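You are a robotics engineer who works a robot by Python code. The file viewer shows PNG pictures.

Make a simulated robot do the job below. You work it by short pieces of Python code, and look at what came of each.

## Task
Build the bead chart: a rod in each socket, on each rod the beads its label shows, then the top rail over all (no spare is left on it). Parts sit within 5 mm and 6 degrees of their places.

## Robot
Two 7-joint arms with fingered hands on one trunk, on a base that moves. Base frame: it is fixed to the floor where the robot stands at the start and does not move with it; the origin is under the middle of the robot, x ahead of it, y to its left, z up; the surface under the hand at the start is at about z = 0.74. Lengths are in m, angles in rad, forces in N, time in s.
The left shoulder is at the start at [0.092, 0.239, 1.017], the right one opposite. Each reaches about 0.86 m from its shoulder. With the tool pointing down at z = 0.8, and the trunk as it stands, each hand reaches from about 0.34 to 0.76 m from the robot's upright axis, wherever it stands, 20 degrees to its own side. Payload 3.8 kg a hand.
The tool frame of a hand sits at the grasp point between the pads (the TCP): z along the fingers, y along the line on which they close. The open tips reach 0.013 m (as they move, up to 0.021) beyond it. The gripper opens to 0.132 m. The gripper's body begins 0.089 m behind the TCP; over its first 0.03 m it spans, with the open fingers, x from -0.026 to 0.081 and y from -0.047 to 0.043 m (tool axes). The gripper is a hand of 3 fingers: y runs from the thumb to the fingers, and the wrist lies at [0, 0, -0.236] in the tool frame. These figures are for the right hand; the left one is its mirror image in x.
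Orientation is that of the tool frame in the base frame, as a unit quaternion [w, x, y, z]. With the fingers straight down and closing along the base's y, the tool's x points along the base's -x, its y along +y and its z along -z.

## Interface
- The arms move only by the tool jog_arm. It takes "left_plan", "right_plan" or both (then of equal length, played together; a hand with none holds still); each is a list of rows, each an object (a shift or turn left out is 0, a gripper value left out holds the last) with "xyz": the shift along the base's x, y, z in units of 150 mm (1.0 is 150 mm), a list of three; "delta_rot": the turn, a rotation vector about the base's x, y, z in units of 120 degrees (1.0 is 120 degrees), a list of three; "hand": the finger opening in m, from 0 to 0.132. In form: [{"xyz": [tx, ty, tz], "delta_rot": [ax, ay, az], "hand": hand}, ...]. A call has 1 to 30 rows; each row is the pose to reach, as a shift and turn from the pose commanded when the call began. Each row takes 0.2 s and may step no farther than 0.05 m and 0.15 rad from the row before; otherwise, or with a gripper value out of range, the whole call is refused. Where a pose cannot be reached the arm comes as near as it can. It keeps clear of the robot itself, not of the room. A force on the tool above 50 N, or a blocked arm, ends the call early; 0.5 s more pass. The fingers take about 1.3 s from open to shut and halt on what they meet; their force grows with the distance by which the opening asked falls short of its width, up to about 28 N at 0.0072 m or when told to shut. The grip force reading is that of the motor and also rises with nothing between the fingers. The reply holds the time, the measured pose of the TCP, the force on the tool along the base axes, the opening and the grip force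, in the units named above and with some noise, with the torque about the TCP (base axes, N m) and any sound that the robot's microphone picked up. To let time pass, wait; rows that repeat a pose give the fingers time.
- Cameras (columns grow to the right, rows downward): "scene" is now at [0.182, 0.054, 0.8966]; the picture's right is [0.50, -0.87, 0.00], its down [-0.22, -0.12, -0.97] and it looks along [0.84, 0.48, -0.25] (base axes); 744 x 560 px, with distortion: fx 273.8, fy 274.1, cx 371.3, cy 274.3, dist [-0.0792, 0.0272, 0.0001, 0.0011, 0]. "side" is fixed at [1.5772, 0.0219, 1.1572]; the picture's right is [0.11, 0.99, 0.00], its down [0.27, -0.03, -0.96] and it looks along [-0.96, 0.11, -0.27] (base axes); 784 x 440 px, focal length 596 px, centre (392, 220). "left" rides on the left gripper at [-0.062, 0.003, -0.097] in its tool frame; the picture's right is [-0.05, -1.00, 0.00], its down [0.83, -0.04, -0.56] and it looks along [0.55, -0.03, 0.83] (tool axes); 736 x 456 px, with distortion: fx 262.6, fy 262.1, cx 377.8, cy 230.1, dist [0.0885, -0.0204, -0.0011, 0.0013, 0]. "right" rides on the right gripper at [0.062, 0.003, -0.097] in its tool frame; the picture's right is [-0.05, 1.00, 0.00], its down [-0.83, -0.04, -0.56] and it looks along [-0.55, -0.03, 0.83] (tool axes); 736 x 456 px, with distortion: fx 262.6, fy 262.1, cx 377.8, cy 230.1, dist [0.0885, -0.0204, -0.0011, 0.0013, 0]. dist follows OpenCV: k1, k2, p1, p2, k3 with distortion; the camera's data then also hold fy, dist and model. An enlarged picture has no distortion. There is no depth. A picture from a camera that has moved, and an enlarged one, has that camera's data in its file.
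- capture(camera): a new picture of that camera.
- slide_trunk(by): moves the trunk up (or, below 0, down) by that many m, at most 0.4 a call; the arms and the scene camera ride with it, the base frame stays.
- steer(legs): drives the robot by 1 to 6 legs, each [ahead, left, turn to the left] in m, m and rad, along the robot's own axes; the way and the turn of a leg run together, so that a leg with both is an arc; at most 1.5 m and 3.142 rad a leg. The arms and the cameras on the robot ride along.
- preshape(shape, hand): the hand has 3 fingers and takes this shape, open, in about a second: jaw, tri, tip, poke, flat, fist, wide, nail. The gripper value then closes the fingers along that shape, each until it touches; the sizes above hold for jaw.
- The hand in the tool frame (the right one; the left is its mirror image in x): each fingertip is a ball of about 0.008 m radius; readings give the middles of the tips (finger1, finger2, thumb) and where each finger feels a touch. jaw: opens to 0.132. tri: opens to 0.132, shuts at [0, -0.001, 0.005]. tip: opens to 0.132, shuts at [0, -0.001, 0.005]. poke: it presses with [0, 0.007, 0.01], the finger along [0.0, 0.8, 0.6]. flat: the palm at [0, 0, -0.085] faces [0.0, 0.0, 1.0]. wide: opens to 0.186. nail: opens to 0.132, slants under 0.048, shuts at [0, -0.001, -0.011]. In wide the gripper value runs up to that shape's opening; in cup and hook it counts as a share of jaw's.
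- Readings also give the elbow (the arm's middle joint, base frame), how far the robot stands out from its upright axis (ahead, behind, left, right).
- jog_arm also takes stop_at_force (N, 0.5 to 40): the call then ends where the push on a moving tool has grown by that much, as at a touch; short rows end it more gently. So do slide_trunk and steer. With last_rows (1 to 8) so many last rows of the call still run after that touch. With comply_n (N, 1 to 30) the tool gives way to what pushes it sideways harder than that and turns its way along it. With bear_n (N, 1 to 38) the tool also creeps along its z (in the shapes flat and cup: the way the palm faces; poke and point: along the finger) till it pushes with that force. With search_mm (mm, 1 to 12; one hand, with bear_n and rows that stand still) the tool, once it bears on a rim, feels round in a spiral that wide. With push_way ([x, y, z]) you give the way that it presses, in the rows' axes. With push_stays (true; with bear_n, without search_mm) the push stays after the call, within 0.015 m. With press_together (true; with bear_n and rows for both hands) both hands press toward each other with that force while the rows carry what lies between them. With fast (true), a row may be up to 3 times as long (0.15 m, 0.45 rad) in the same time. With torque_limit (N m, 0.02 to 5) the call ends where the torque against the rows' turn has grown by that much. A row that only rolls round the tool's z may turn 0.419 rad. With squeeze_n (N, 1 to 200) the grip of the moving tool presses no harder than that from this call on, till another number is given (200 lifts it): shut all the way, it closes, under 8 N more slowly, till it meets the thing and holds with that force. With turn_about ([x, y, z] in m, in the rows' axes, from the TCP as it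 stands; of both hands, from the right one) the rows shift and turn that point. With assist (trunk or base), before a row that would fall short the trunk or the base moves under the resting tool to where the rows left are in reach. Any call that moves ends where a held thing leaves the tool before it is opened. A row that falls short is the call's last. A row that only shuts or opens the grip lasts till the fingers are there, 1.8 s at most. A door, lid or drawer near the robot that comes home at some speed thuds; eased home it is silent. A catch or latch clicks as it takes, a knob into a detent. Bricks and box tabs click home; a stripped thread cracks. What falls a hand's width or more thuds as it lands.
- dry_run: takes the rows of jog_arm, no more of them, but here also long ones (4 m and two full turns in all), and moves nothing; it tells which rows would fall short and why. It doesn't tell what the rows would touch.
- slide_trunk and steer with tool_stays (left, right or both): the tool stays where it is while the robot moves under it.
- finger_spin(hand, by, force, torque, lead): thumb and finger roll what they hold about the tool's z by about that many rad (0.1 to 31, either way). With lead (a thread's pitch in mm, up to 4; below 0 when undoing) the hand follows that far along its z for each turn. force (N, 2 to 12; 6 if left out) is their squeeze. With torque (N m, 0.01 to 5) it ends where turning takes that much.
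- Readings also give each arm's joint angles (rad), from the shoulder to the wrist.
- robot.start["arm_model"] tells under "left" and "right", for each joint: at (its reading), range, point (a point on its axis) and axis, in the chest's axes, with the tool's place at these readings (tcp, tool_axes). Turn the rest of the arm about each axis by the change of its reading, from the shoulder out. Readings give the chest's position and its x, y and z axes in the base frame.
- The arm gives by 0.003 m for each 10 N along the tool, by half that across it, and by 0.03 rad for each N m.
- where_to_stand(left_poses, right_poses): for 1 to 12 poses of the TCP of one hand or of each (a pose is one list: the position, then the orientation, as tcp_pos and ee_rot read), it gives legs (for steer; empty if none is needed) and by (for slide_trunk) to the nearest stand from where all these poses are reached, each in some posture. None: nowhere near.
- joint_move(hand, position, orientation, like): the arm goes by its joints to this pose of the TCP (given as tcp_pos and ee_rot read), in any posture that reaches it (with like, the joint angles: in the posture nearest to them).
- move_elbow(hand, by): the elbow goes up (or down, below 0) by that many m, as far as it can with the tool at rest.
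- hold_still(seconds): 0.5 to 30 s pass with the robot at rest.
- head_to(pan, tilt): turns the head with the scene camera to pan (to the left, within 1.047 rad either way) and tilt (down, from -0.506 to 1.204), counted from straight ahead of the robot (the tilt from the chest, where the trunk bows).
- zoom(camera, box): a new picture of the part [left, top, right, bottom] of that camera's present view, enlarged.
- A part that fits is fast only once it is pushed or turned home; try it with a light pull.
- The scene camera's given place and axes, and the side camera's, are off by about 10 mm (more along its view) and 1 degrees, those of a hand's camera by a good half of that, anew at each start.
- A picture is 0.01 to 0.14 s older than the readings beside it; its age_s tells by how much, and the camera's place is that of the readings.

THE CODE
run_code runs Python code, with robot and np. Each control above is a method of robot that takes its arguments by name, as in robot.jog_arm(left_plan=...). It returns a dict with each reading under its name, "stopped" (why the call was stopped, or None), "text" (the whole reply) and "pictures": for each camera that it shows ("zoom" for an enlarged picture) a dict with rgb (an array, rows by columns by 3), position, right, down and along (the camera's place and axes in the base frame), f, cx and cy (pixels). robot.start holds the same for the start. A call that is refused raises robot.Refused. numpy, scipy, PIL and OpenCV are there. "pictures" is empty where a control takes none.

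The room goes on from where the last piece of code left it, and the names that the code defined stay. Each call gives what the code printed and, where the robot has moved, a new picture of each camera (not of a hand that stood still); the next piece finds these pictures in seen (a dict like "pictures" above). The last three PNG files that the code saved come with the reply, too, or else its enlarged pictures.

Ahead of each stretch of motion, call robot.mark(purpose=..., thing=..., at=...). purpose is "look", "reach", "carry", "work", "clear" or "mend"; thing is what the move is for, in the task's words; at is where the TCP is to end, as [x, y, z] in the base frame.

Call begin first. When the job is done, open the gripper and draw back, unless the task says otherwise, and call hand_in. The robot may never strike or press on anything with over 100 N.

Request:
begin()

```text
The code runs in /workdir/runs/start0.
t: 0.0
left_tcp_pos: [0.3084, 0.4279, 1.0666]
left_ee_rot: [0.0, 0.0, 1.0, 0.0]
left_wrist_force: [1.2, 0.8, 0.4]
left_wrist_torque: [0.01, -0.02, 0.0]
left_grip_width: 0.1319
left_grip_force: 0.1
left_shape: jaw
left_fingertips: [[-0.0119, 0.0736, 0.0049], [0.0127, 0.0738, 0.0047], [0.0001, -0.0749, 0.0041]]
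left_joint angles: [1.288, 2.548, -0.476, 1.913, -0.723, 1.717, -1.384]
left_elbow: [0.0211, 0.4607, 1.2374]
right_tcp_pos: [0.3716, 0.0001, 1.0764]
right_ee_rot: [0.0, 0.001, 1.0, 0.0]
right_wrist_force: [0.0, -0.5, 0.3]
right_wrist_torque: [0.03, 0.0, -0.01]
right_grip_width: 0.132
right_grip_force: 0.0
right_shape: jaw
right_fingertips: [[0.0121, 0.0743, 0.0047], [-0.0117, 0.074, 0.0049], [0.0007, -0.0751, 0.0034]]
right_joint angles: [2.447, 0.717, -0.906, 1.705, 2.075, -2.011, 0.166]
right_elbow: [0.3875, -0.2644, 1.173]
trunk travel left (down, up): [-0.325, 0.157]
robot x, y, heading: [0.0033, -0.0013, -0.001]
stands out: [0.459, 0.283, 0.536, 0.329]
chest position: [0.0512, -0.0004, 1.0249]
chest axes: [[0.8578, 0.0, -0.514], [0.0, 1.0, 0.0], [0.514, 0.0, 0.8578]]
head pan, tilt: [0.524, 0.253]
at 0 s; pictures: scene, right, left, side
```

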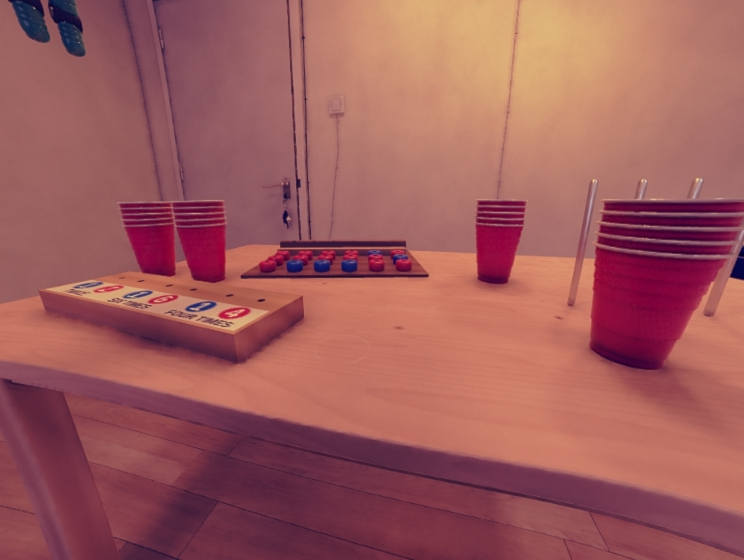

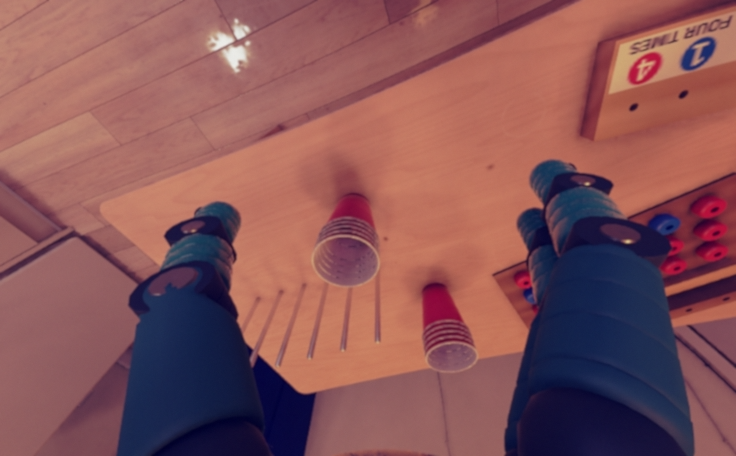

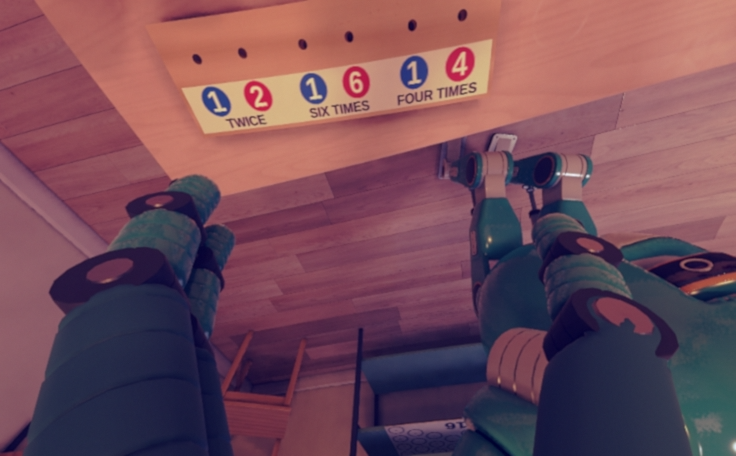

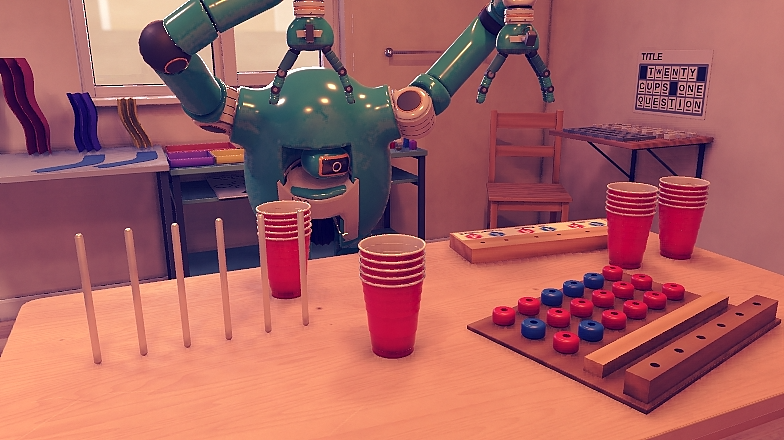

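```python
import numpy as np, cv2, json
from PIL import Image
print(robot.start.keys())
for k,v in robot.start['pictures'].items():
    print(k,{kk:(vv if kk!='rgb' else vv.shape) for kk,vv in v.items()})
print(robot.start['arm_model'])
z1=robot.zoom(camera='side',box=[450,240,784,430])
z2=robot.zoom(camera='side',box=[50,190,350,380])
z3=robot.zoom(camera='left',box=[130,0,520,160])
print(z1.keys())
print({kk:(vv if kk!='rgb' else vv.shape) for kk,vv in z1['pictures']['zoom'].items()})
```

```text
dict_keys(['stopped', 'text', 't', 'left_tcp_pos', 'left_ee_rot', 'left_wrist_force', 'left_wrist_torque', 'left_grip_width', 'left_grip_force', 'left_shape', 'left_fingertips', 'left_joint angles', 'left_elbow', 'right_tcp_pos', 'right_ee_rot', 'right_wrist_force', 'right_wrist_torque', 'right_grip_width', 'right_grip_force', 'right_shape', 'right_fingertips', 'right_joint angles', 'right_elbow', 'trunk travel left (down, up)', 'robot x, y, heading', 'stands out', 'chest position', 'chest axes', 'head pan, tilt', 'pictures', 'arm_model'])
scene {'position': array([0.182 , 0.054 , 0.8966]), 'right': array([ 0.4999, -0.8661,  0.    ]), 'down': array([-0.2165, -0.125 , -0.9682]), 'along': array([ 0.8386,  0.4841, -0.25  ]), 'f': 273.8, 'cx': 371.3, 'cy': 274.3, 'fy': 274.1, 'dist': array([-0.0792,  0.0272,  0.0001,  0.0011,  0.    ]), 'model': 'radial', 'age_s': 0.083, 'rgb': (560, 744, 3)}
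right {'position': array([0.3098, 0.0034, 1.1747]), 'right': array([5.440e-02, 9.986e-01, 4.000e-04]), 'down': array([ 0.8311, -0.0456,  0.5542]), 'along': array([ 0.5535, -0.0298, -0.8323]), 'f': 262.6, 'cx': 377.8, 'cy': 230.1, 'fy': 262.1, 'dist': array([ 0.0885, -0.0204, -0.0011,  0.0013,  0.    ]), 'model': 'radial', 'age_s': 0.093, 'rgb': (456, 736, 3)}
left {'position': array([0.3702, 0.4318, 1.1648]), 'right': array([ 5.100e-02, -9.986e-01,  5.000e-04]), 'down': array([-0.8315, -0.0422,  0.5538]), 'along': array([-0.5531, -0.0286, -0.8326]), 'f': 262.6, 'cx': 377.8, 'cy': 230.1, 'fy': 262.1, 'dist': array([ 0.0885, -0.0204, -0.0011,  0.0013,  0.    ]), 'model': 'radial', 'age_s': 0.062, 'rgb': (456, 736, 3)}
side {'position': array([1.5772, 0.0219, 1.1572]), 'right': array([0.1118, 0.9937, 0.    ]), 'down': array([ 0.2688, -0.0302, -0.9627]), 'along': array([-0.9567,  0.1076, -0.2705]), 'f': 596.3, 'cx': 392.0, 'cy': 220.0, 'age_s': 0.092, 'rgb': (440, 784, 3)}
{'left': {'at': [1.28805, 2.54905, -0.47665, 1.91288, -0.72204, 1.7174, -1.38474], 'range': [[-1.15192, 2.96706], [-0.40143, 2.56563], [-2.56563, 2.56563], [0.03491, 2.51327], [-2.86234, 2.86234], [-2.00713, 2.00713], [-3.00197, 3.00197]], 'point': [[0.02, 0.1739, 0.0], [0.0396, 0.2386, 0.0141], [-0.0187, 0.3055, 0.0525], [-0.1372, 0.4633, 0.166], [-0.0758, 0.4657, 0.2445], [0.0777, 0.4286, 0.371], [0.106, 0.4286, 0.3239]], 'axis': [[0.0, -0.9553, -0.2955], [0.279, -0.2838, 0.9174], [0.6025, -0.6922, -0.3973], [0.5364, 0.7198, -0.4406], [-0.7589, 0.183, -0.625], [0.1586, 0.9828, 0.0952], [-0.5141, -0.0001, 0.8577]], 'slides': [False, False, False, False, False, False, False], 'tcp': [0.1993, 0.4287, 0.1683], 'tool_axes': [[-0.8577, 0.0, -0.5141], [-0.0001, 1.0, 0.0001], [0.5141, 0.0001, -0.8577]]}, 'right':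 {'at': [2.4466, 0.71698, -0.90617, 1.70449, 2.07555, -2.0101, 0.16493], 'range': [[-1.15192, 2.96706], [-0.40143, 2.56563], [-2.56563, 2.56563], [0.03491, 2.51327], [-2.86234, 2.86234], [-2.00713, 2.00713], [-3.00197, 3.00197]], 'point': [[0.02, -0.1739, 0.0], [0.0331, -0.2323, 0.0345], [0.0897, -0.2496, 0.1109], [0.2138, -0.2642, 0.3011], [0.1971, -0.181, 0.3535], [0.1272, -0.0003, 0.4121], [0.1555, -0.0003, 0.3649]], 'axis': [[0.0, -0.9553, 0.2955], [0.7681, -0.1892, -0.6117], [0.5855, -0.1794, 0.7906], [-0.7646, -0.4465, 0.4649], [-0.3452, 0.8927, 0.2897], [0.8462, 0.1625, 0.5075], [0.5142, 0.0008, -0.8577]], 'slides': [False, False, False, False, False, False, False], 'tcp': [0.2488, -0.0001, 0.2094], 'tool_axes': [[-0.8577, 0.0018, -0.5142], [0.0011, 1.0, 0.0015], [0.5142, 0.0008, -0.8577]]}}
dict_keys(['stopped', 'text', '2.32 times; it has an f, cx and cy of its own', 'pictures'])
{'position': array([1.5772, 0.0219, 1.1572]), 'right': array([0.1118, 0.9937, 0.    ]), 'down': array([ 0.2688, -0.0302, -0.9627]), 'along': array([-0.9567,  0.1076, -0.2705]), 'f': 1381.0, 'cx': -123.8, 'cy': -46.3, 'age_s': 0.092, 'rgb': (440, 784, 3)}
at 0 s; pictures: 002_zoom.png, 003_zoom.png, 004_zoom.png
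```

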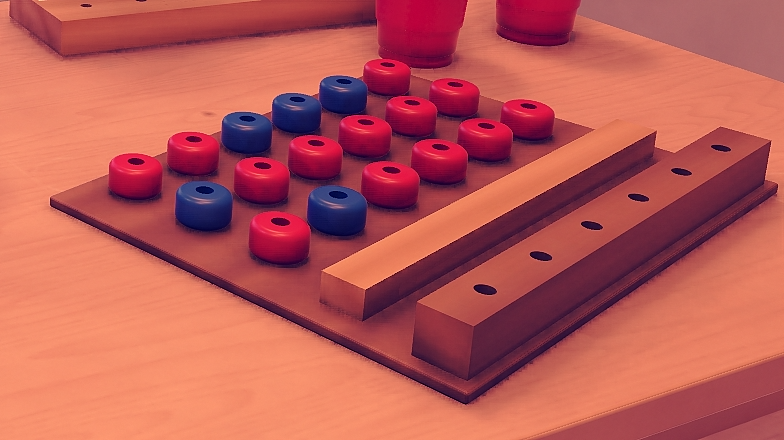

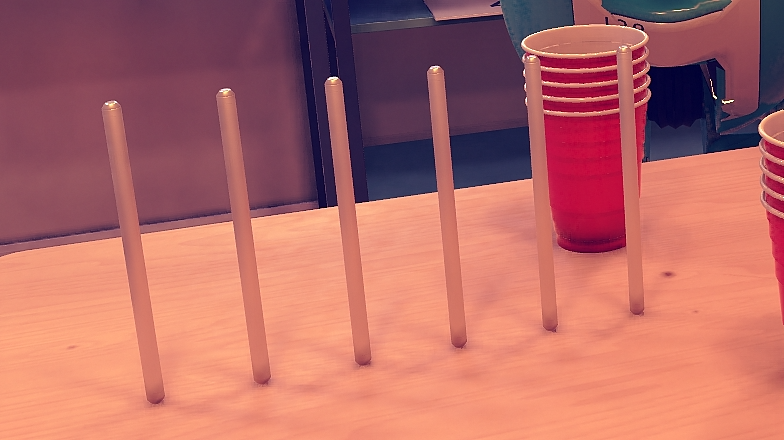

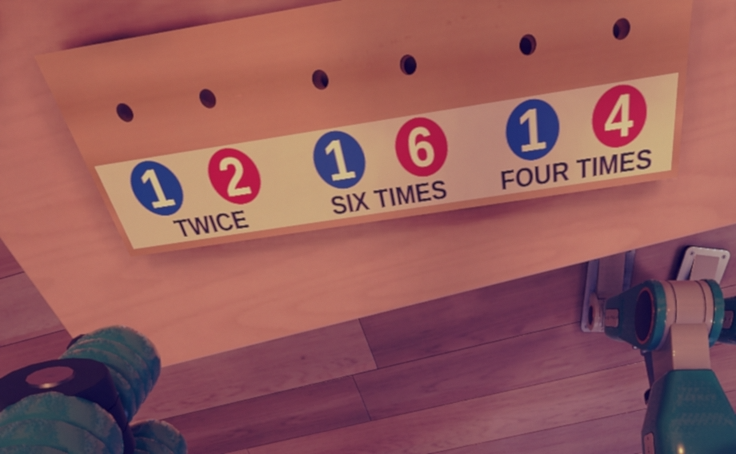

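```python
z1=robot.zoom(camera='side',box=[70,300,210,380])
z2=robot.zoom(camera='side',box=[570,280,784,410])
z3=robot.zoom(camera='scene',box=[230,210,440,310])
```

```text
at 0 s; pictures: 005_zoom.png, 006_zoom.png, 007_zoom.png
```

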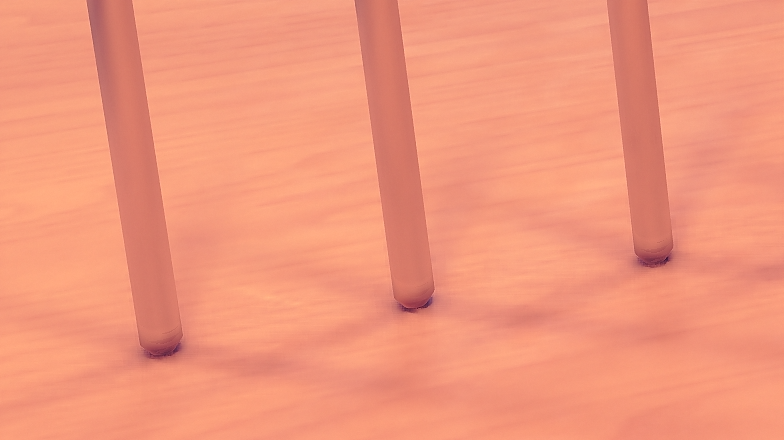

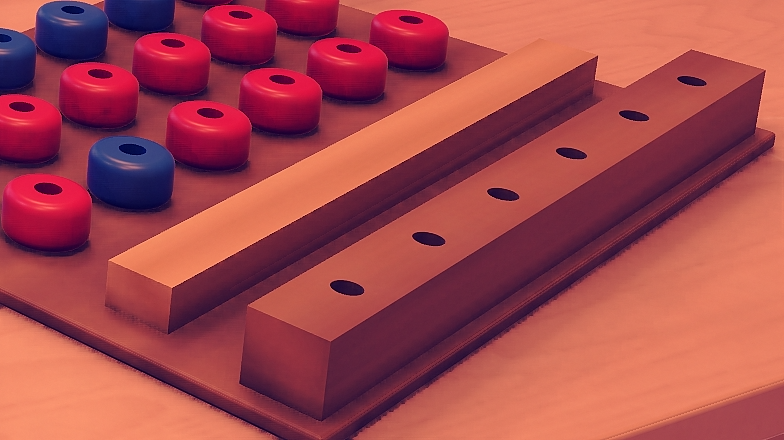

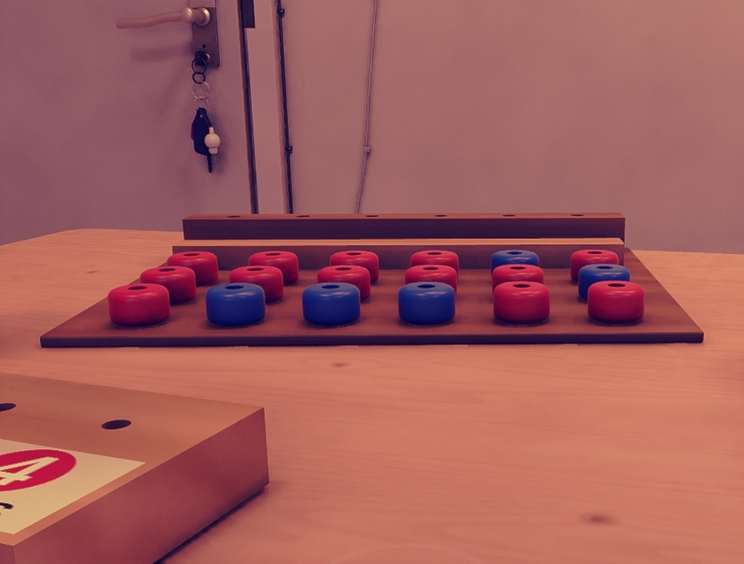

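```python
z4=robot.zoom(camera='right',box=[220,250,420,380])
z5=robot.zoom(camera='scene',box=[30,240,320,380])
z6=robot.zoom(camera='scene',box=[540,160,744,340])
```

```text
at 0 s; pictures: 008_zoom.png, 009_zoom.png, 010_zoom.png
```

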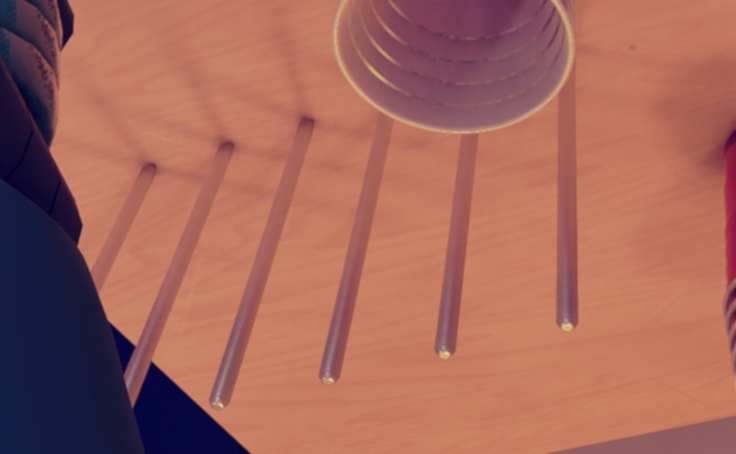

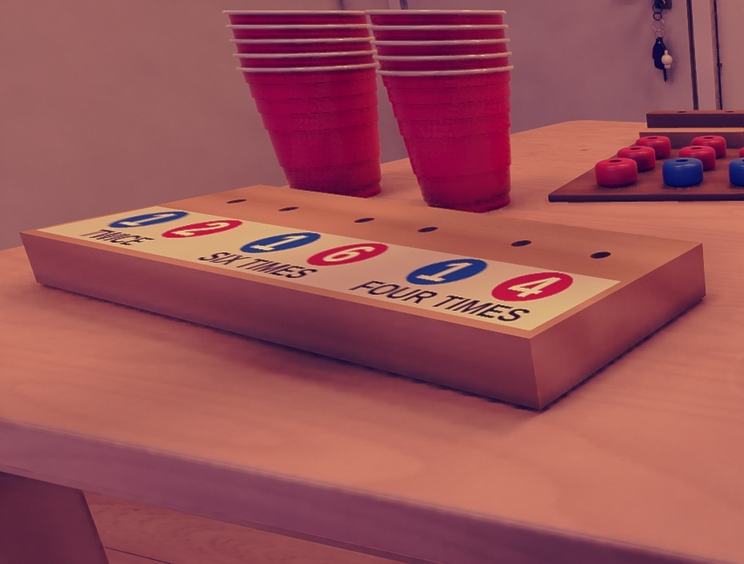

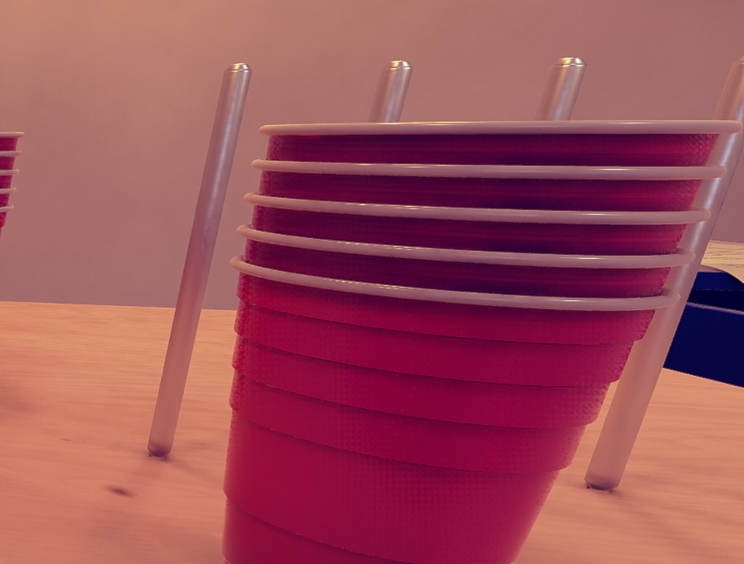

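```python
from scipy.spatial.transform import Rotation as Rot
from scipy.optimize import least_squares
S=robot.start['pictures']
def Kmat(c): return np.array([[c['f'],0,c['cx']],[0,c.get('fy',c['f']),c['cy']],[0,0,1.]])
def Rc(c): return np.array([c['right'],c['down'],c['along']]).T
def ray(c,u,v):
    if 'dist' in c and c['dist'] is not None:
        p=cv2.undistortPointsIter(np.array([[[u,v]]],float),Kmat(c),np.array(c['dist'],float),None,None,(cv2.TERM_CRITERIA_COUNT|cv2.TERM_CRITERIA_EPS,50,1e-9))[0,0]
    else: p=[(u-c['cx'])/c['f'],(v-c['cy'])/c.get('fy',c['f'])]
    d=Rc(c)@np.array([p[0],p[1],1.]); return np.array(c['position'],float),d/np.linalg.norm(d)
def onz(c,u,v,z):
    o,d=ray(c,u,v); return o+d*(z-o[2])/d[2]
def proj(c,P):
    P=np.atleast_2d(P); q=(P-c['position'])@Rc(c)
    dist=np.array(c['dist'],float) if 'dist' in c and c['dist'] is not None else np.zeros(5)
    r,_=cv2.projectPoints(q.reshape(-1,1,3),np.zeros(3),np.zeros(3),Kmat(c),dist); return r.reshape(-1,2)
def tri(obs):
    A=np.zeros((3,3));b=np.zeros(3)
    for c,u,v in obs:
        o,d=ray(c,u,v);M=np.eye(3)-np.outer(d,d);A+=M;b+=M@o
    p=np.linalg.solve(A,b)
    return p,[float(np.linalg.norm(np.cross(p-ray(c,u,v)[0],ray(c,u,v)[1]))) for c,u,v in obs]
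np.set_printoptions(precision=4,suppress=True,linewidth=160)
print('rods side')
for (u,v),(u2,v2) in zip([(98,362),(143,354),(187,346),(228,339),(268,332),(305,325)],[(81,234),(128,228),(175,223),(219,219),(260,214),(300,210)]):
    print(onz(S['side'],u,v,0.74))
print('rod tops')
for a,b in zip([(128,228),(175,223),(219,219),(260,214),(300,210)],[(253,363),(279,362),(310,356),(344,350),(378,341)]):
    pass
print(tri([(S['side'],300,210),(S['right'],378,341),(S['scene'],595,180)]))
print(tri([(S['side'],260,214),(S['right'],344,350),(S['scene'],643,180)]))
print(tri([(S['side'],305,325),(S['scene'],571,305)]))
print('sockets')
for (u,v),(u2,v2) in zip([(197,59),(242,53),(303,44),(349,36),(412,25),(462,15)],[(121,277),(142,280),(169,284),(194,288),(230,294),(261,300)]):
    print(tri([(S['left'],u,v),(S['scene'],u2,v2)]))
print('cups')
for u,v in [(287,293),(393,350),(624,263),(676,255)]: print(onz(S['side'],u,v,0.74))
print('mat')
for u,v in [(467,328),(646,413),(781,322)]: print(onz(S['side'],u,v,0.74))
for u,v in [(241,278),(429,276)]: print(onz(S['scene'],u,v,0.74))
print('table')
for u,v in [(20,305),(784,260),(680,440),(784,385)]: print(onz(S['side'],u,v,0.74))
for u,v in [(0,355),(744,485),(260,245),(570,257)]: print(onz(S['scene'],u,v,0.74))
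for u,v in [(100,205),(300,392),(575,0),(700,322)]: print(onz(S['right'],u,v,0.74))
for u,v in [(200,200),(736,55),(40,0)]: print(onz(S['left'],u,v,0.74))
```

```text
rods side
[ 0.786  -0.3033  0.74  ]
[ 0.7691 -0.2473  0.74  ]
[ 0.7512 -0.1897  0.74  ]
[ 0.7351 -0.133   0.74  ]
[ 0.718  -0.0749  0.74  ]
[ 0.6995 -0.0186  0.74  ]
rod tops
(array([ 0.6795, -0.0201,  0.9285]), [0.004531452044940488, 0.0036640657820408004, 0.006441562398581929])
(array([ 0.6997, -0.0769,  0.9286]), [0.003928519727560501, 0.005427523697152354, 0.006539244128974403])
(array([ 0.6961, -0.0222,  0.7394]), [0.003585051379744556, 0.0035850513797444266])
sockets
(array([0.3434, 0.6459, 0.7792]), [0.002722351624299702, 0.002722351624299722])
(array([0.3544, 0.592 , 0.7789]), [0.0017787804845530734, 0.0017787804845531166])
(array([0.3668, 0.5202, 0.7798]), [0.0032340476294638017, 0.003234047629463813])
(array([0.3777, 0.4668, 0.7791]), [0.002945795860420412, 0.0029457958604204074])
(array([0.3907, 0.3959, 0.7786]), [0.0030918535865508087, 0.0030918535865507796])
(array([0.4006, 0.3423, 0.7772]), [0.0036649100397820418, 0.003664910039782016])
cups
[ 0.5636 -0.0545  0.74  ]
[0.7974 0.1111 0.74  ]
[0.4802 0.6258 0.74  ]
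[0.4447 0.7607 0.74  ]
mat
[0.7388 0.2349 0.74  ]
[0.988  0.3954 0.74  ]
[0.774  0.7416 0.74  ]
[0.5348 0.5907 0.74  ]
[0.7587 0.2377 0.74  ]
table
[ 0.5661 -0.5067  0.74  ]
[0.5    0.9667 0.74  ]
[1.0414 0.4062 0.74  ]
[0.9487 0.6066 0.74  ]
[0.1986 0.5334 0.74  ]
[ 0.3931 -0.0726  0.74  ]
[0.8904 0.9777 0.74  ]
[ 1.2125 -0.0787  0.74  ]
[ 0.5196 -0.4986  0.74  ]
[ 1.2085 -0.2953  0.74  ]
[0.2812 0.2411 0.74  ]
[0.8995 0.7251 0.74  ]
[0.1353 0.7314 0.74  ]
[ 0.3753 -0.0194  0.74  ]
[0.3876 0.825  0.74  ]
at 0 s; pictures: none, as the robot has not moved
```

```python
z=robot.zoom(camera='side',box=[420,0,620,112])
z=robot.zoom(camera='side',box=[130,0,560,300])
z=robot.zoom(camera='left',box=[400,100,736,300])
```

```text
at 0 s; pictures: 011_zoom.png, 012_zoom.png, 013_zoom.png
```

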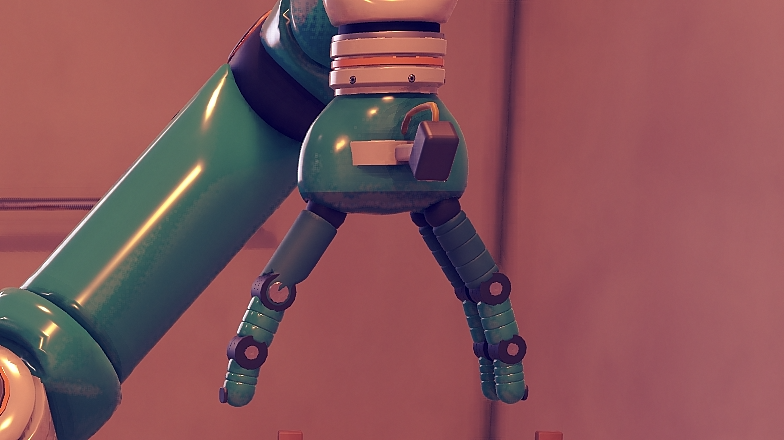

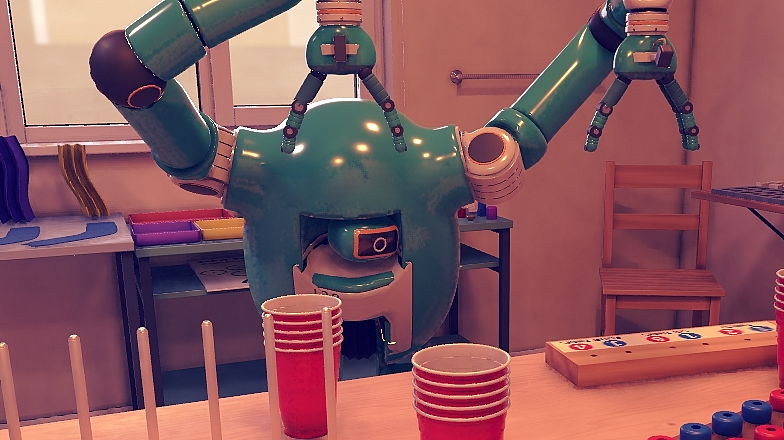

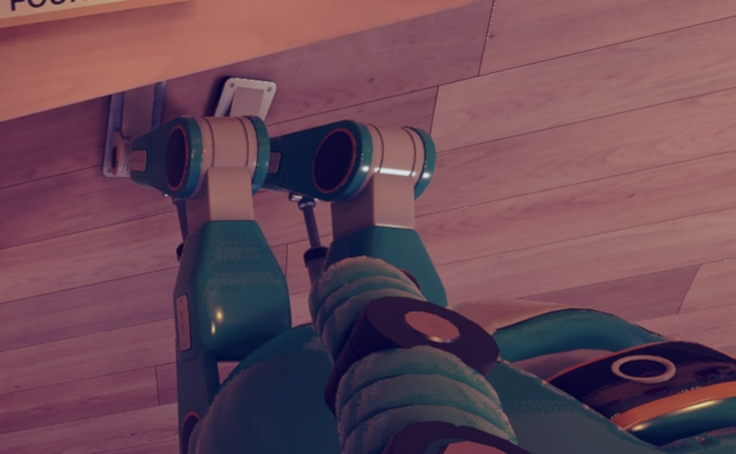

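```python
Z={}
def zoom(name,cam,box):
    Z[name]=robot.zoom(camera=cam,box=[float(b) for b in box])['pictures']['zoom']; return Z[name]
zoom('s_beads0','side',[485,290,615,363])
zoom('s_rod0','side',[160,205,290,278])
zoom('l_sock0','left',[330,0,490,100])
for k,c in Z.items(): print(k,c['f'],c['cx'],c['cy'],c['rgb'].shape)
```

```text
s_beads0 3594.3 -560.3 -421.9 (440, 784, 3)
s_rod0 3594.3 1398.6 90.4 (440, 784, 3)
l_sock0 1245.6 222.0 1037.3 (454, 736, 3)
at 0 s; pictures: 014_zoom.png, 015_zoom.png, 016_zoom.png
```

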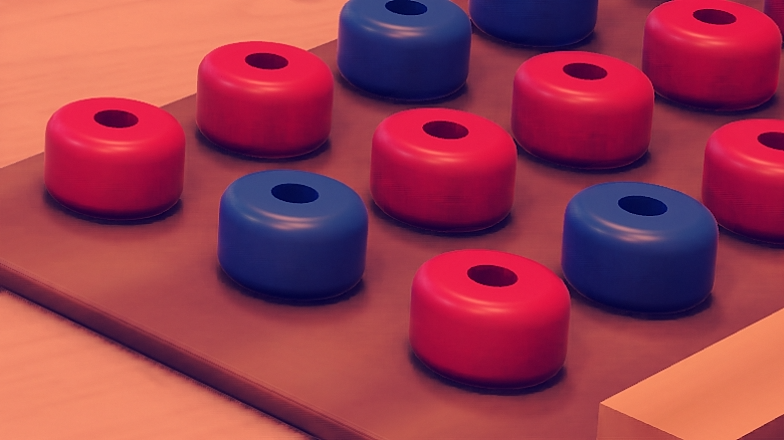

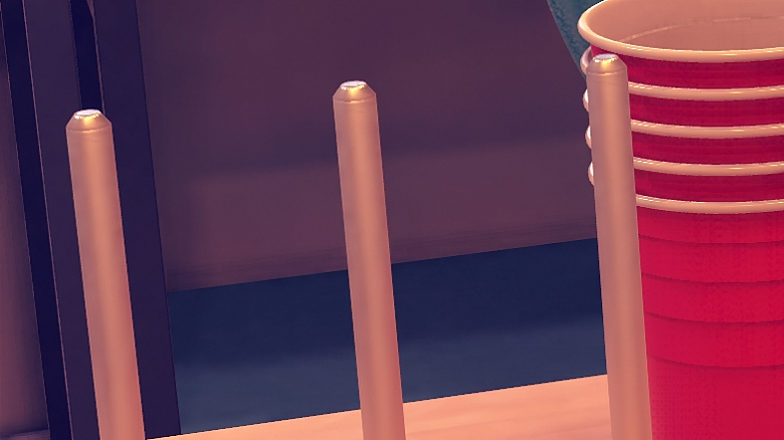

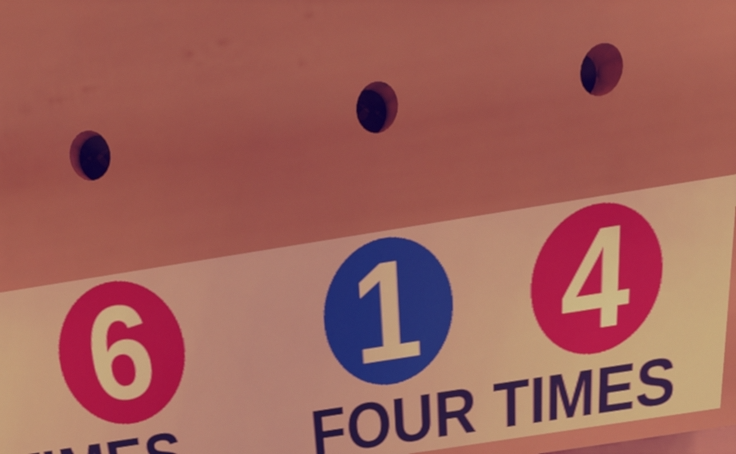

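```python
AM=robot.start['arm_model']
def q2R(q): return Rot.from_quat([q[1],q[2],q[3],q[0]]).as_matrix()
def R2q(R):
    q=Rot.from_matrix(R).as_quat(); return [float(q[3]),float(q[0]),float(q[1]),float(q[2])]
def rotv(v): return Rot.from_rotvec(np.array(v,float)).as_matrix()
def fk_chest(h,q):
    m=AM[h]; R=np.eye(3); t=np.zeros(3); pts=[]
    for i in range(7):
        p=np.array(m['point'][i]); a=np.array(m['axis'][i]); a=a/np.linalg.norm(a)
        pts.append(R@p+t)
        Ri=rotv(a*(q[i]-m['at'][i])); ti=p-Ri@p
        t=R@ti+t; R=R@Ri
    return R@np.array(m['tcp'])+t, R, np.array(pts)
st=robot.start
Cp=np.array(st['chest position']); Ca=np.array(st['chest axes'])
for h in ['left','right']:
    p,R,pts=fk_chest(h,st[h+'_joint angles'])
    TA=np.array(AM[h]['tool_axes'])
    print(Cp+Ca.T@p, st[h+'_tcp_pos']); print(Ca.T@R@TA.T); print(Cp+pts@Ca)
th=np.radians(17.7); U=np.array([np.cos(th),np.sin(th),0]); V=np.array([-np.sin(th),np.cos(th),0]); ZZ=np.array([0,0,1.])
print(onz(S['left'],490,165,0.45),onz(S['left'],565,168,0.45),onz(S['left'],490,165,0.35),onz(S['left'],455,145,0.0),onz(S['left'],503,138,0.0))
def toolR(heading,pitch,h='left',camtop=True):
    # z along heading, pitched down; camera side up
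    z=np.array([np.cos(heading)*np.cos(pitch),np.sin(heading)*np.cos(pitch),-np.sin(pitch)])
    up=np.array([np.cos(heading)*np.sin(pitch),np.sin(heading)*np.sin(pitch),np.cos(pitch)])
    x=(-up if h=='left' else up)*(1 if camtop else -1)
    return np.array([x,np.cross(z,x),z]).T
rods0=np.array([[0.6995,-0.0186],[0.718,-0.0749],[0.7351,-0.133],[0.7512,-0.1897],[0.7691,-0.2473],[0.786,-0.3033]])-[0.012,0.002]
socks0=np.array([[0.3434,0.6459],[0.3544,0.592],[0.3668,0.5202],[0.3777,0.4668],[0.3907,0.3959],[0.4006,0.3423]])
for hr,hs in [(-60,0),(-45,20),(-70,-20),(-20,45)]:
    poses=[list(map(float,[*rods0[i],0.90]))+R2q(toolR(np.radians(hr),0.15)) for i in (0,5)]+[list(map(float,[*socks0[i],0.93]))+R2q(toolR(np.radians(hs),0.15)) for i in (0,5)]
    print(hr,hs,robot.where_to_stand(left_poses=poses)['text'])
```

```text
[0.309  0.4283 1.0667] [0.3084, 0.4279, 1.0666]
[[-1.      0.0002  0.0007]
 [ 0.0003  1.      0.0005]
 [-0.0007  0.0005 -1.    ]]
[[0.0684 0.1735 1.0146]
 [0.0924 0.2382 1.0166]
 [0.0622 0.3052 1.0795]
 [0.0191 0.4631 1.2377]
 [0.1121 0.4654 1.2735]
 [0.3087 0.4281 1.3031]
 [0.3088 0.4281 1.2482]]
[ 0.3723 -0.0007  1.0768] [0.3716, 0.0001, 1.0764]
[[-1.      0.0025  0.0015]
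 [ 0.0026  1.      0.    ]
 [-0.0015 -0.0001 -1.    ]]
[[ 0.0684 -0.1743  1.0146]
 [ 0.0973 -0.2327  1.0375]
 [ 0.1851 -0.25    1.074 ]
 [ 0.3893 -0.2646  1.1734]
 [ 0.4018 -0.1814  1.227 ]
 [ 0.3718 -0.0007  1.3131]
 [ 0.3719 -0.0007  1.2581]]
[0.1264 0.1096 0.45  ] [ 0.1241 -0.0915  0.45  ] [0.0923 0.0645 0.35  ] [0.055  0.0815 0.    ] [ 0.0898 -0.1116  0.    ]
-60 0 legs: [[0.3, 0.0, 0.0]]
by: 0.1
-45 20 legs: [[0.15, -0.15, 0.0]]
by: 0.1
-70 -20 legs: [[0.225, 0.0, 0.0]]
by: 0.0
-20 45 legs: [[0.0, -0.225, 0.0]]
by: -0.2
at 0 s; pictures: scene, side
```

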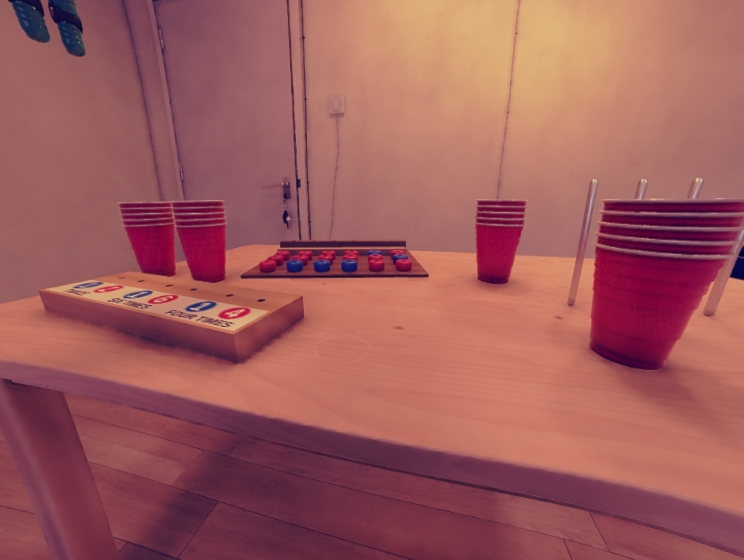

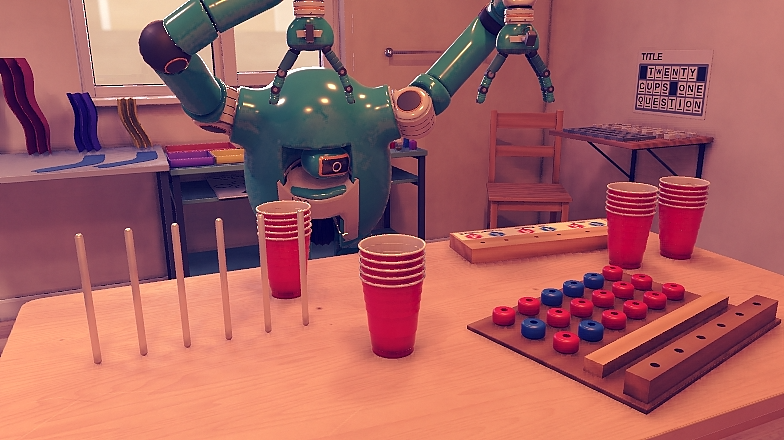

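```python
def zoom_at(cam,u,v,times=6,c=None):
    W,H={'side':(784,440),'scene':(744,560),'left':(736,456),'right':(736,456)}[cam]
    w,h=W/times,H/times
    l=min(max(u-w/2,0),W-w); t=min(max(v-h/2,0),H-h)
    return robot.zoom(camera=cam,box=[float(l),float(t),float(l+w),float(t+h)])['pictures']['zoom']
def save(name,img): Image.fromarray(np.ascontiguousarray(img).astype(np.uint8)).save(name+'.png')
def grid(img,step=50,col=(0,255,0)):
    im=np.ascontiguousarray(img).copy()
    for x in range(0,im.shape[1],step):
        cv2.line(im,(x,0),(x,6),col,1); cv2.putText(im,str(x),(x+2,16),0,0.33,col,1)
    for y in range(0,im.shape[0],step):
        cv2.line(im,(0,y),(6,y),col,1); cv2.putText(im,str(y),(8,y+4),0,0.33,col,1)
    return im
zoom('s_base','side',[440,200,640,312])
zoom('r_base','right',[560,0,736,160])
zoom('r_beads','right',[480,160,736,340])
```

```text
at 0 s; pictures: 022_zoom.png, 023_zoom.png, 024_zoom.png
```

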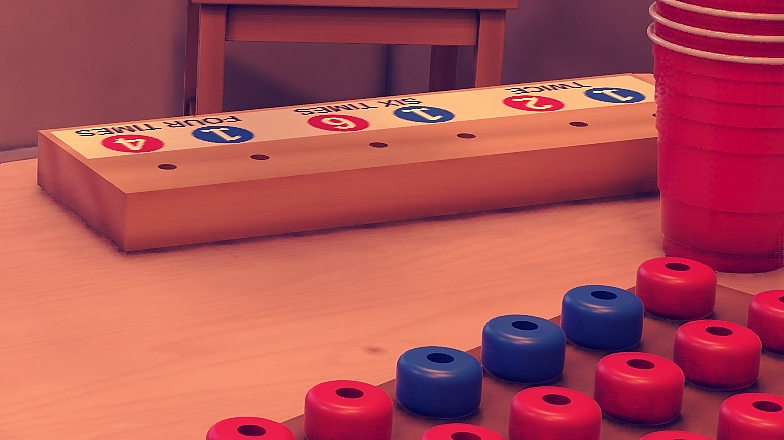

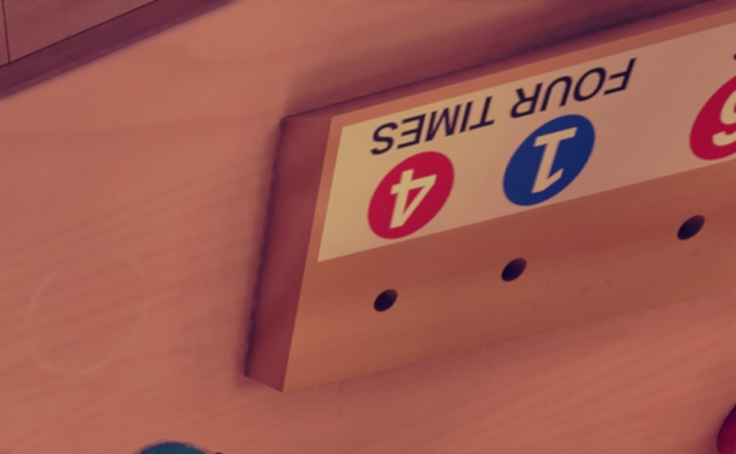

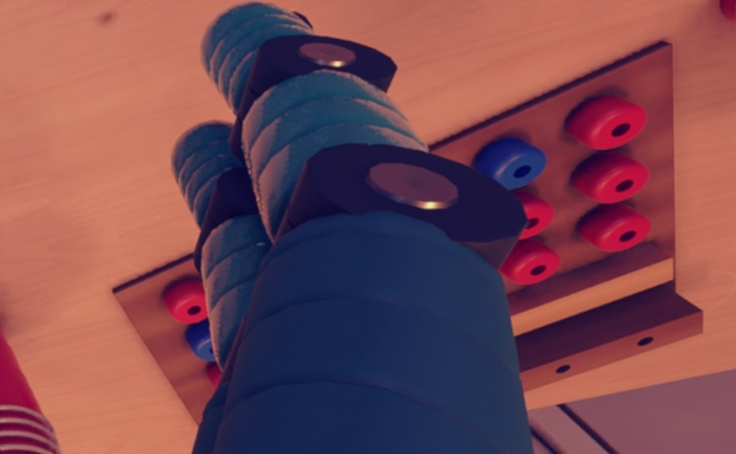

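```python
OBS=[]  # (mount, cam(no rgb), u, v, name, sigma_px)
def strip(c): return {k:v for k,v in c.items() if k!='rgb'}
def add(mount,c,u,v,name,sig=1.5): OBS.append((mount,strip(c),float(u),float(v),name,sig))
def dark_blob(c,u,v,r,frac=0.5,chan=None):
    im=c['rgb'].astype(float); g=im.max(2) if chan is None else im[...,chan]
    g=cv2.GaussianBlur(g,(0,0),1.0)
    x0,x1=int(max(u-r,0)),int(min(u+r,g.shape[1])); y0,y1=int(max(v-r,0)),int(min(v+r,g.shape[0]))
    w=g[y0:y1,x0:x1]
    lo=np.percentile(w,1); hi=np.percentile(w,60); t=lo+(hi-lo)*frac
    n,lab,stt,cen=cv2.connectedComponentsWithStats((w<t).astype(np.uint8))
    best=None
    for i in range(1,n):
        if stt[i,4]<15: continue
        if stt[i,0]==0 or stt[i,1]==0 or stt[i,0]+stt[i,2]>=w.shape[1] or stt[i,1]+stt[i,3]>=w.shape[0]: continue
        d=np.hypot(cen[i][0]+x0-u,cen[i][1]+y0-v)
        if best is None or d<best[0]: best=(d,i)
    if best is None: return None
    m=(lab==best[1]).astype(np.uint8)
    cs,_=cv2.findContours(m,cv2.RETR_EXTERNAL,cv2.CHAIN_APPROX_NONE); hull=cv2.convexHull(cs[0])
    mm=np.zeros_like(m); cv2.fillConvexPoly(mm,hull,1)
    ys,xs=np.nonzero(mm); cov=np.cov(np.array([xs,ys])); ev,evec=np.linalg.eigh(cov)
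    return dict(u=xs.mean()+x0,v=ys.mean()+y0,a=2*np.sqrt(ev[1]),b=2*np.sqrt(ev[0]),ang=np.degrees(np.arctan2(evec[1,1],evec[0,1])))
def tile(c,u,v,e=None,r=50,label='',size=120):
    im=np.ascontiguousarray(c['rgb']).copy()
    k=size/(2*r)
    M=np.array([[k,0,size/2-k*u],[0,k,size/2-k*v]]); t=cv2.warpAffine(im,M,(size,size),flags=cv2.INTER_CUBIC)
    if e is not None:
        cv2.ellipse(t,(int((size/2+k*(e['u']-u))*16),int((size/2+k*(e['v']-v))*16)),(int(e['a']*k*16),int(e['b']*k*16)),e['ang'],0,360,(0,255,0),1,cv2.LINE_AA,4)
    else: cv2.drawMarker(t,(size//2,size//2),(0,255,0),cv2.MARKER_CROSS,8,1)
    cv2.putText(t,label,(2,12),0,0.4,(255,255,0),1); return t
def sheet(ts,n=8):
    ts=list(ts)
    while len(ts)%n: ts.append(np.zeros_like(ts[0]))
    return np.vstack([np.hstack(ts[i:i+n]) for i in range(0,len(ts),n)])
def via(c_from,u,v,c_to):
    o,d=ray(c_from,u,v); return proj(c_to,o+d)[0]
T=[]
def hole(mount,cfrom,u,v,name,r=40,frac=0.6,doadd=True):
    uu,vv=via(cfrom,u,v,S[mount]); c=zoom_at(mount,uu,vv); u2,v2=via(cfrom,u,v,c)
    e=dark_blob(c,u2,v2,r,frac)
    T.append(tile(c,u2,v2,e,r,mount[:2]+' '+name))
    if e is not None and doadd: add(mount,c,e['u'],e['v'],name)
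    return c,e
# sockets K0 (left, TWICE 1) .. K5 (right, 4)
E={}
for i,(u,v) in enumerate([(197,59),(242,53),(303,44),(349,36),(412,25),(462,15)]): E['l',i]=hole('left',S['left'],u,v,f'K{i}',r=55,frac=0.8)
for i,(u,v) in enumerate([(121,277),(142,280),(169,284),(194,288),(230,294),(261,300)]): E['s',i]=hole('scene',S['scene'],u,v,f'K{i}',r=45)
for i,(u,v) in zip([5,4,3,2,1],[(167,167),(260,157),(378,145),(466,136),(579,124)]): hole('side',Z['s_base'],u,v,f'K{i}',r=25)
for i,(u,v) in zip([5,4,3],[(385,300),(514,269),(691,227)]): hole('right',Z['r_base'],u,v,f'K{i}',r=45,frac=0.8)
zb=Z['sb']=robot.zoom(camera='side',box=[450,240,784,430])['pictures']['zoom']
bp={(0,0):(135,161),(0,1):(193,138),(0,2):(246,117),(0,3):(297,98),(0,4):(344,80),(0,5):(387,64),
    (1,0):(204,190),(1,1):(262,165),(1,2):(316,142),(1,3):(365,121),(1,4):(412,102),(1,5):(455,84),
    (2,0):(281,222),(2,1):(338,194),(2,2):(391,169),(2,3):(440,146),(2,4):(486,125),(2,5):(528,105)}
for (r_,c_),(u,v) in bp.items(): E['b',r_,c_]=hole('side',zb,u,v,f'B{r_}{c_}',r=32,frac=0.5)
for nm,(u,v) in {'B05':(621,130),'B15':(624,186),'B25':(627,236),'B04':(522,171),'B24':(538,271)}.items(): hole('right',Z['r_beads'],u,v,nm,r=32,frac=0.5)
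save('sheet',sheet(T))
```

```text
Traceback (most recent call last):
  File "code9", line 50, in <module>
    for i,(u,v) in zip([5,4,3],[(385,300),(514,269),(691,227)]): hole('right',Z['r_base'],u,v,f'K{i}',r=45,frac=0.8)
                                                                 ~~~~^^^^^^^^^^^^^^^^^^^^^^^^^^^^^^^^^^^^^^^^^^^^^^^
  File "code9", line 41, in hole
    e=dark_blob(c,u2,v2,r,frac)
  File "code9", line 10, in dark_blob
    lo=np.percentile(w,1); hi=np.percentile(w,60); t=lo+(hi-lo)*frac
IndexError: index -1 is out of bounds for axis 0 with size 0
at 0 s; pictures: 042_zoom.png, 043_zoom.png, 044_zoom.png
```

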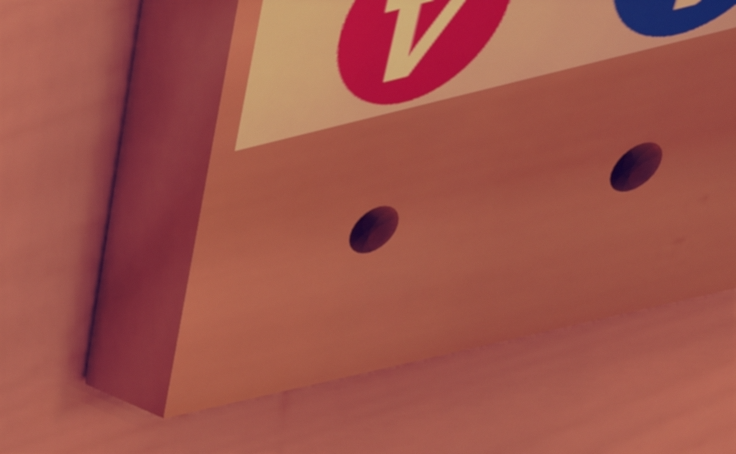

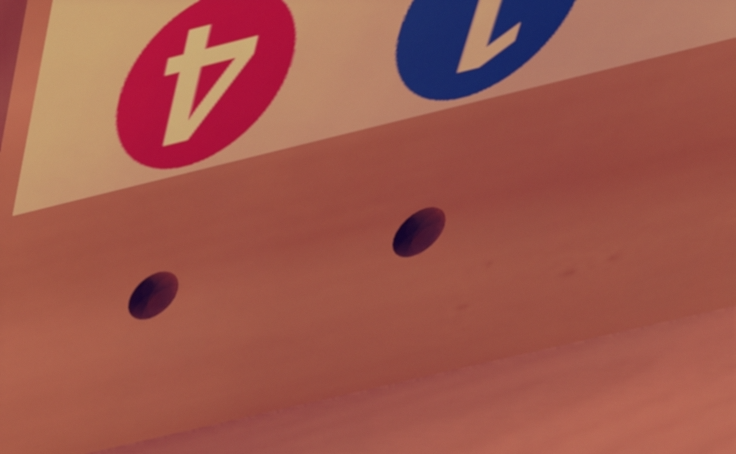

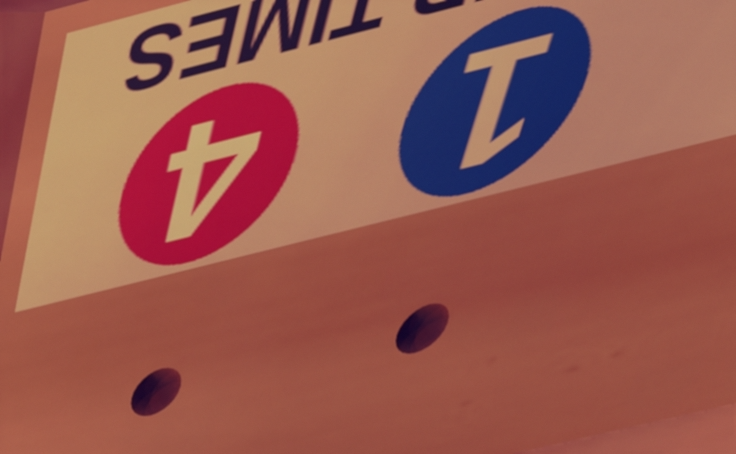

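```python
zb=Z['sb']=robot.zoom(camera='side',box=[450,240,784,430])['pictures']['zoom']
bp={(0,0):(135,161),(0,1):(193,138),(0,2):(246,117),(0,3):(297,98),(0,4):(344,80),(0,5):(387,64),
    (1,0):(204,190),(1,1):(262,165),(1,2):(316,142),(1,3):(365,121),(1,4):(412,102),(1,5):(455,84),
    (2,0):(281,222),(2,1):(338,194),(2,2):(391,169),(2,3):(440,146),(2,4):(486,125),(2,5):(528,105)}
for (r_,c_),(u,v) in bp.items(): E['b',r_,c_]=hole('side',zb,u,v,f'B{r_}{c_}',r=32,frac=0.5)
for nm,(u,v) in {'B05':(621,130),'B15':(624,186),'B25':(627,236),'B04':(522,171),'B24':(538,271)}.items(): hole('right',Z['r_beads'],u,v,nm,r=32,frac=0.5)
zs=robot.zoom(camera='scene',box=[230,210,440,310])['pictures']['zoom']
for nm,(u,v) in {'B05':(139,287),'B04':(235,286),'B03':(331,286),'B02':(427,285),'B01':(521,285),'B00':(615,284)}.items(): hole('scene',zs,u,v,nm,r=28,frac=0.5)
save('sheet',sheet(T))
```

```text
at 0 s; pictures: sheet.png
```

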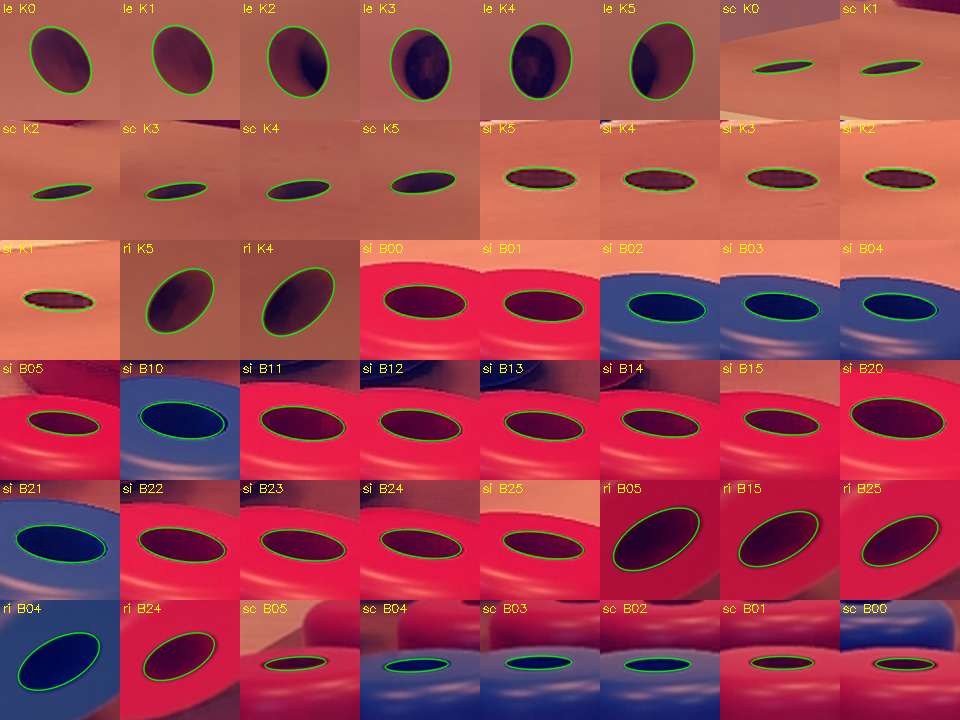

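```python
zr=robot.zoom(camera='side',box=[50,190,350,380])['pictures']['zoom']
zrr=robot.zoom(camera='right',box=[220,250,420,380])['pictures']['zoom']
zsr=robot.zoom(camera='scene',box=[540,160,744,340])['pictures']['zoom']
PK=[];T=[]
def pick(mount,cfrom,u,v,name,r=40,base=None):
    b=S[mount] if base is None else base
    uu,vv=via(cfrom,u,v,b); c=zoom_at(mount,uu,vv); u2,v2=via(cfrom,u,v,c)
    t=tile(c,u2,v2,None,r,f'{len(PK)} {mount[:2]} {name}',size=160)
    for k in range(0,160,20): cv2.line(t,(k,155),(k,160),(255,255,255),1); cv2.line(t,(0,k),(5,k),(255,255,255),1)
    T.append(t); PK.append((mount,strip(c),u2,v2,name,2*r/160))
# rods R0 (nearest the chart) .. R5
for i,(u,v) in enumerate([(625,46),(532,56),(435,68),(333,78),(225,90),(112,103)]): pick('side',zr,u,v,f'RT{i}')
for i,(u,v) in enumerate([(637,312),(550,329),(459,345),(363,362),(262,381),(154,401)]): pick('side',zr,u,v,f'RB{i}')
for i,(u,v) in enumerate([(567,327),(445,354),(329,379),(218,404)]): pick('right',zrr,u,v,f'RT{i}')
for i,(u,v) in zip([3,4,5],[(308,121),(227,145),(150,167)]): pick('right',zrr,u,v,f'RB{i}')
for i,(u,v) in enumerate([(239,65),(400,62),(571,59)]): pick('scene',zsr,u,v,f'RT{i}',r=60)
for i,(u,v) in zip([0,3],[(158,455),(600,487)]): pick('scene',zsr,u,v,f'RB{i}',r=60)
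save('sheet',sheet(T,6))
```

```text
at 0 s; pictures: sheet.png
```

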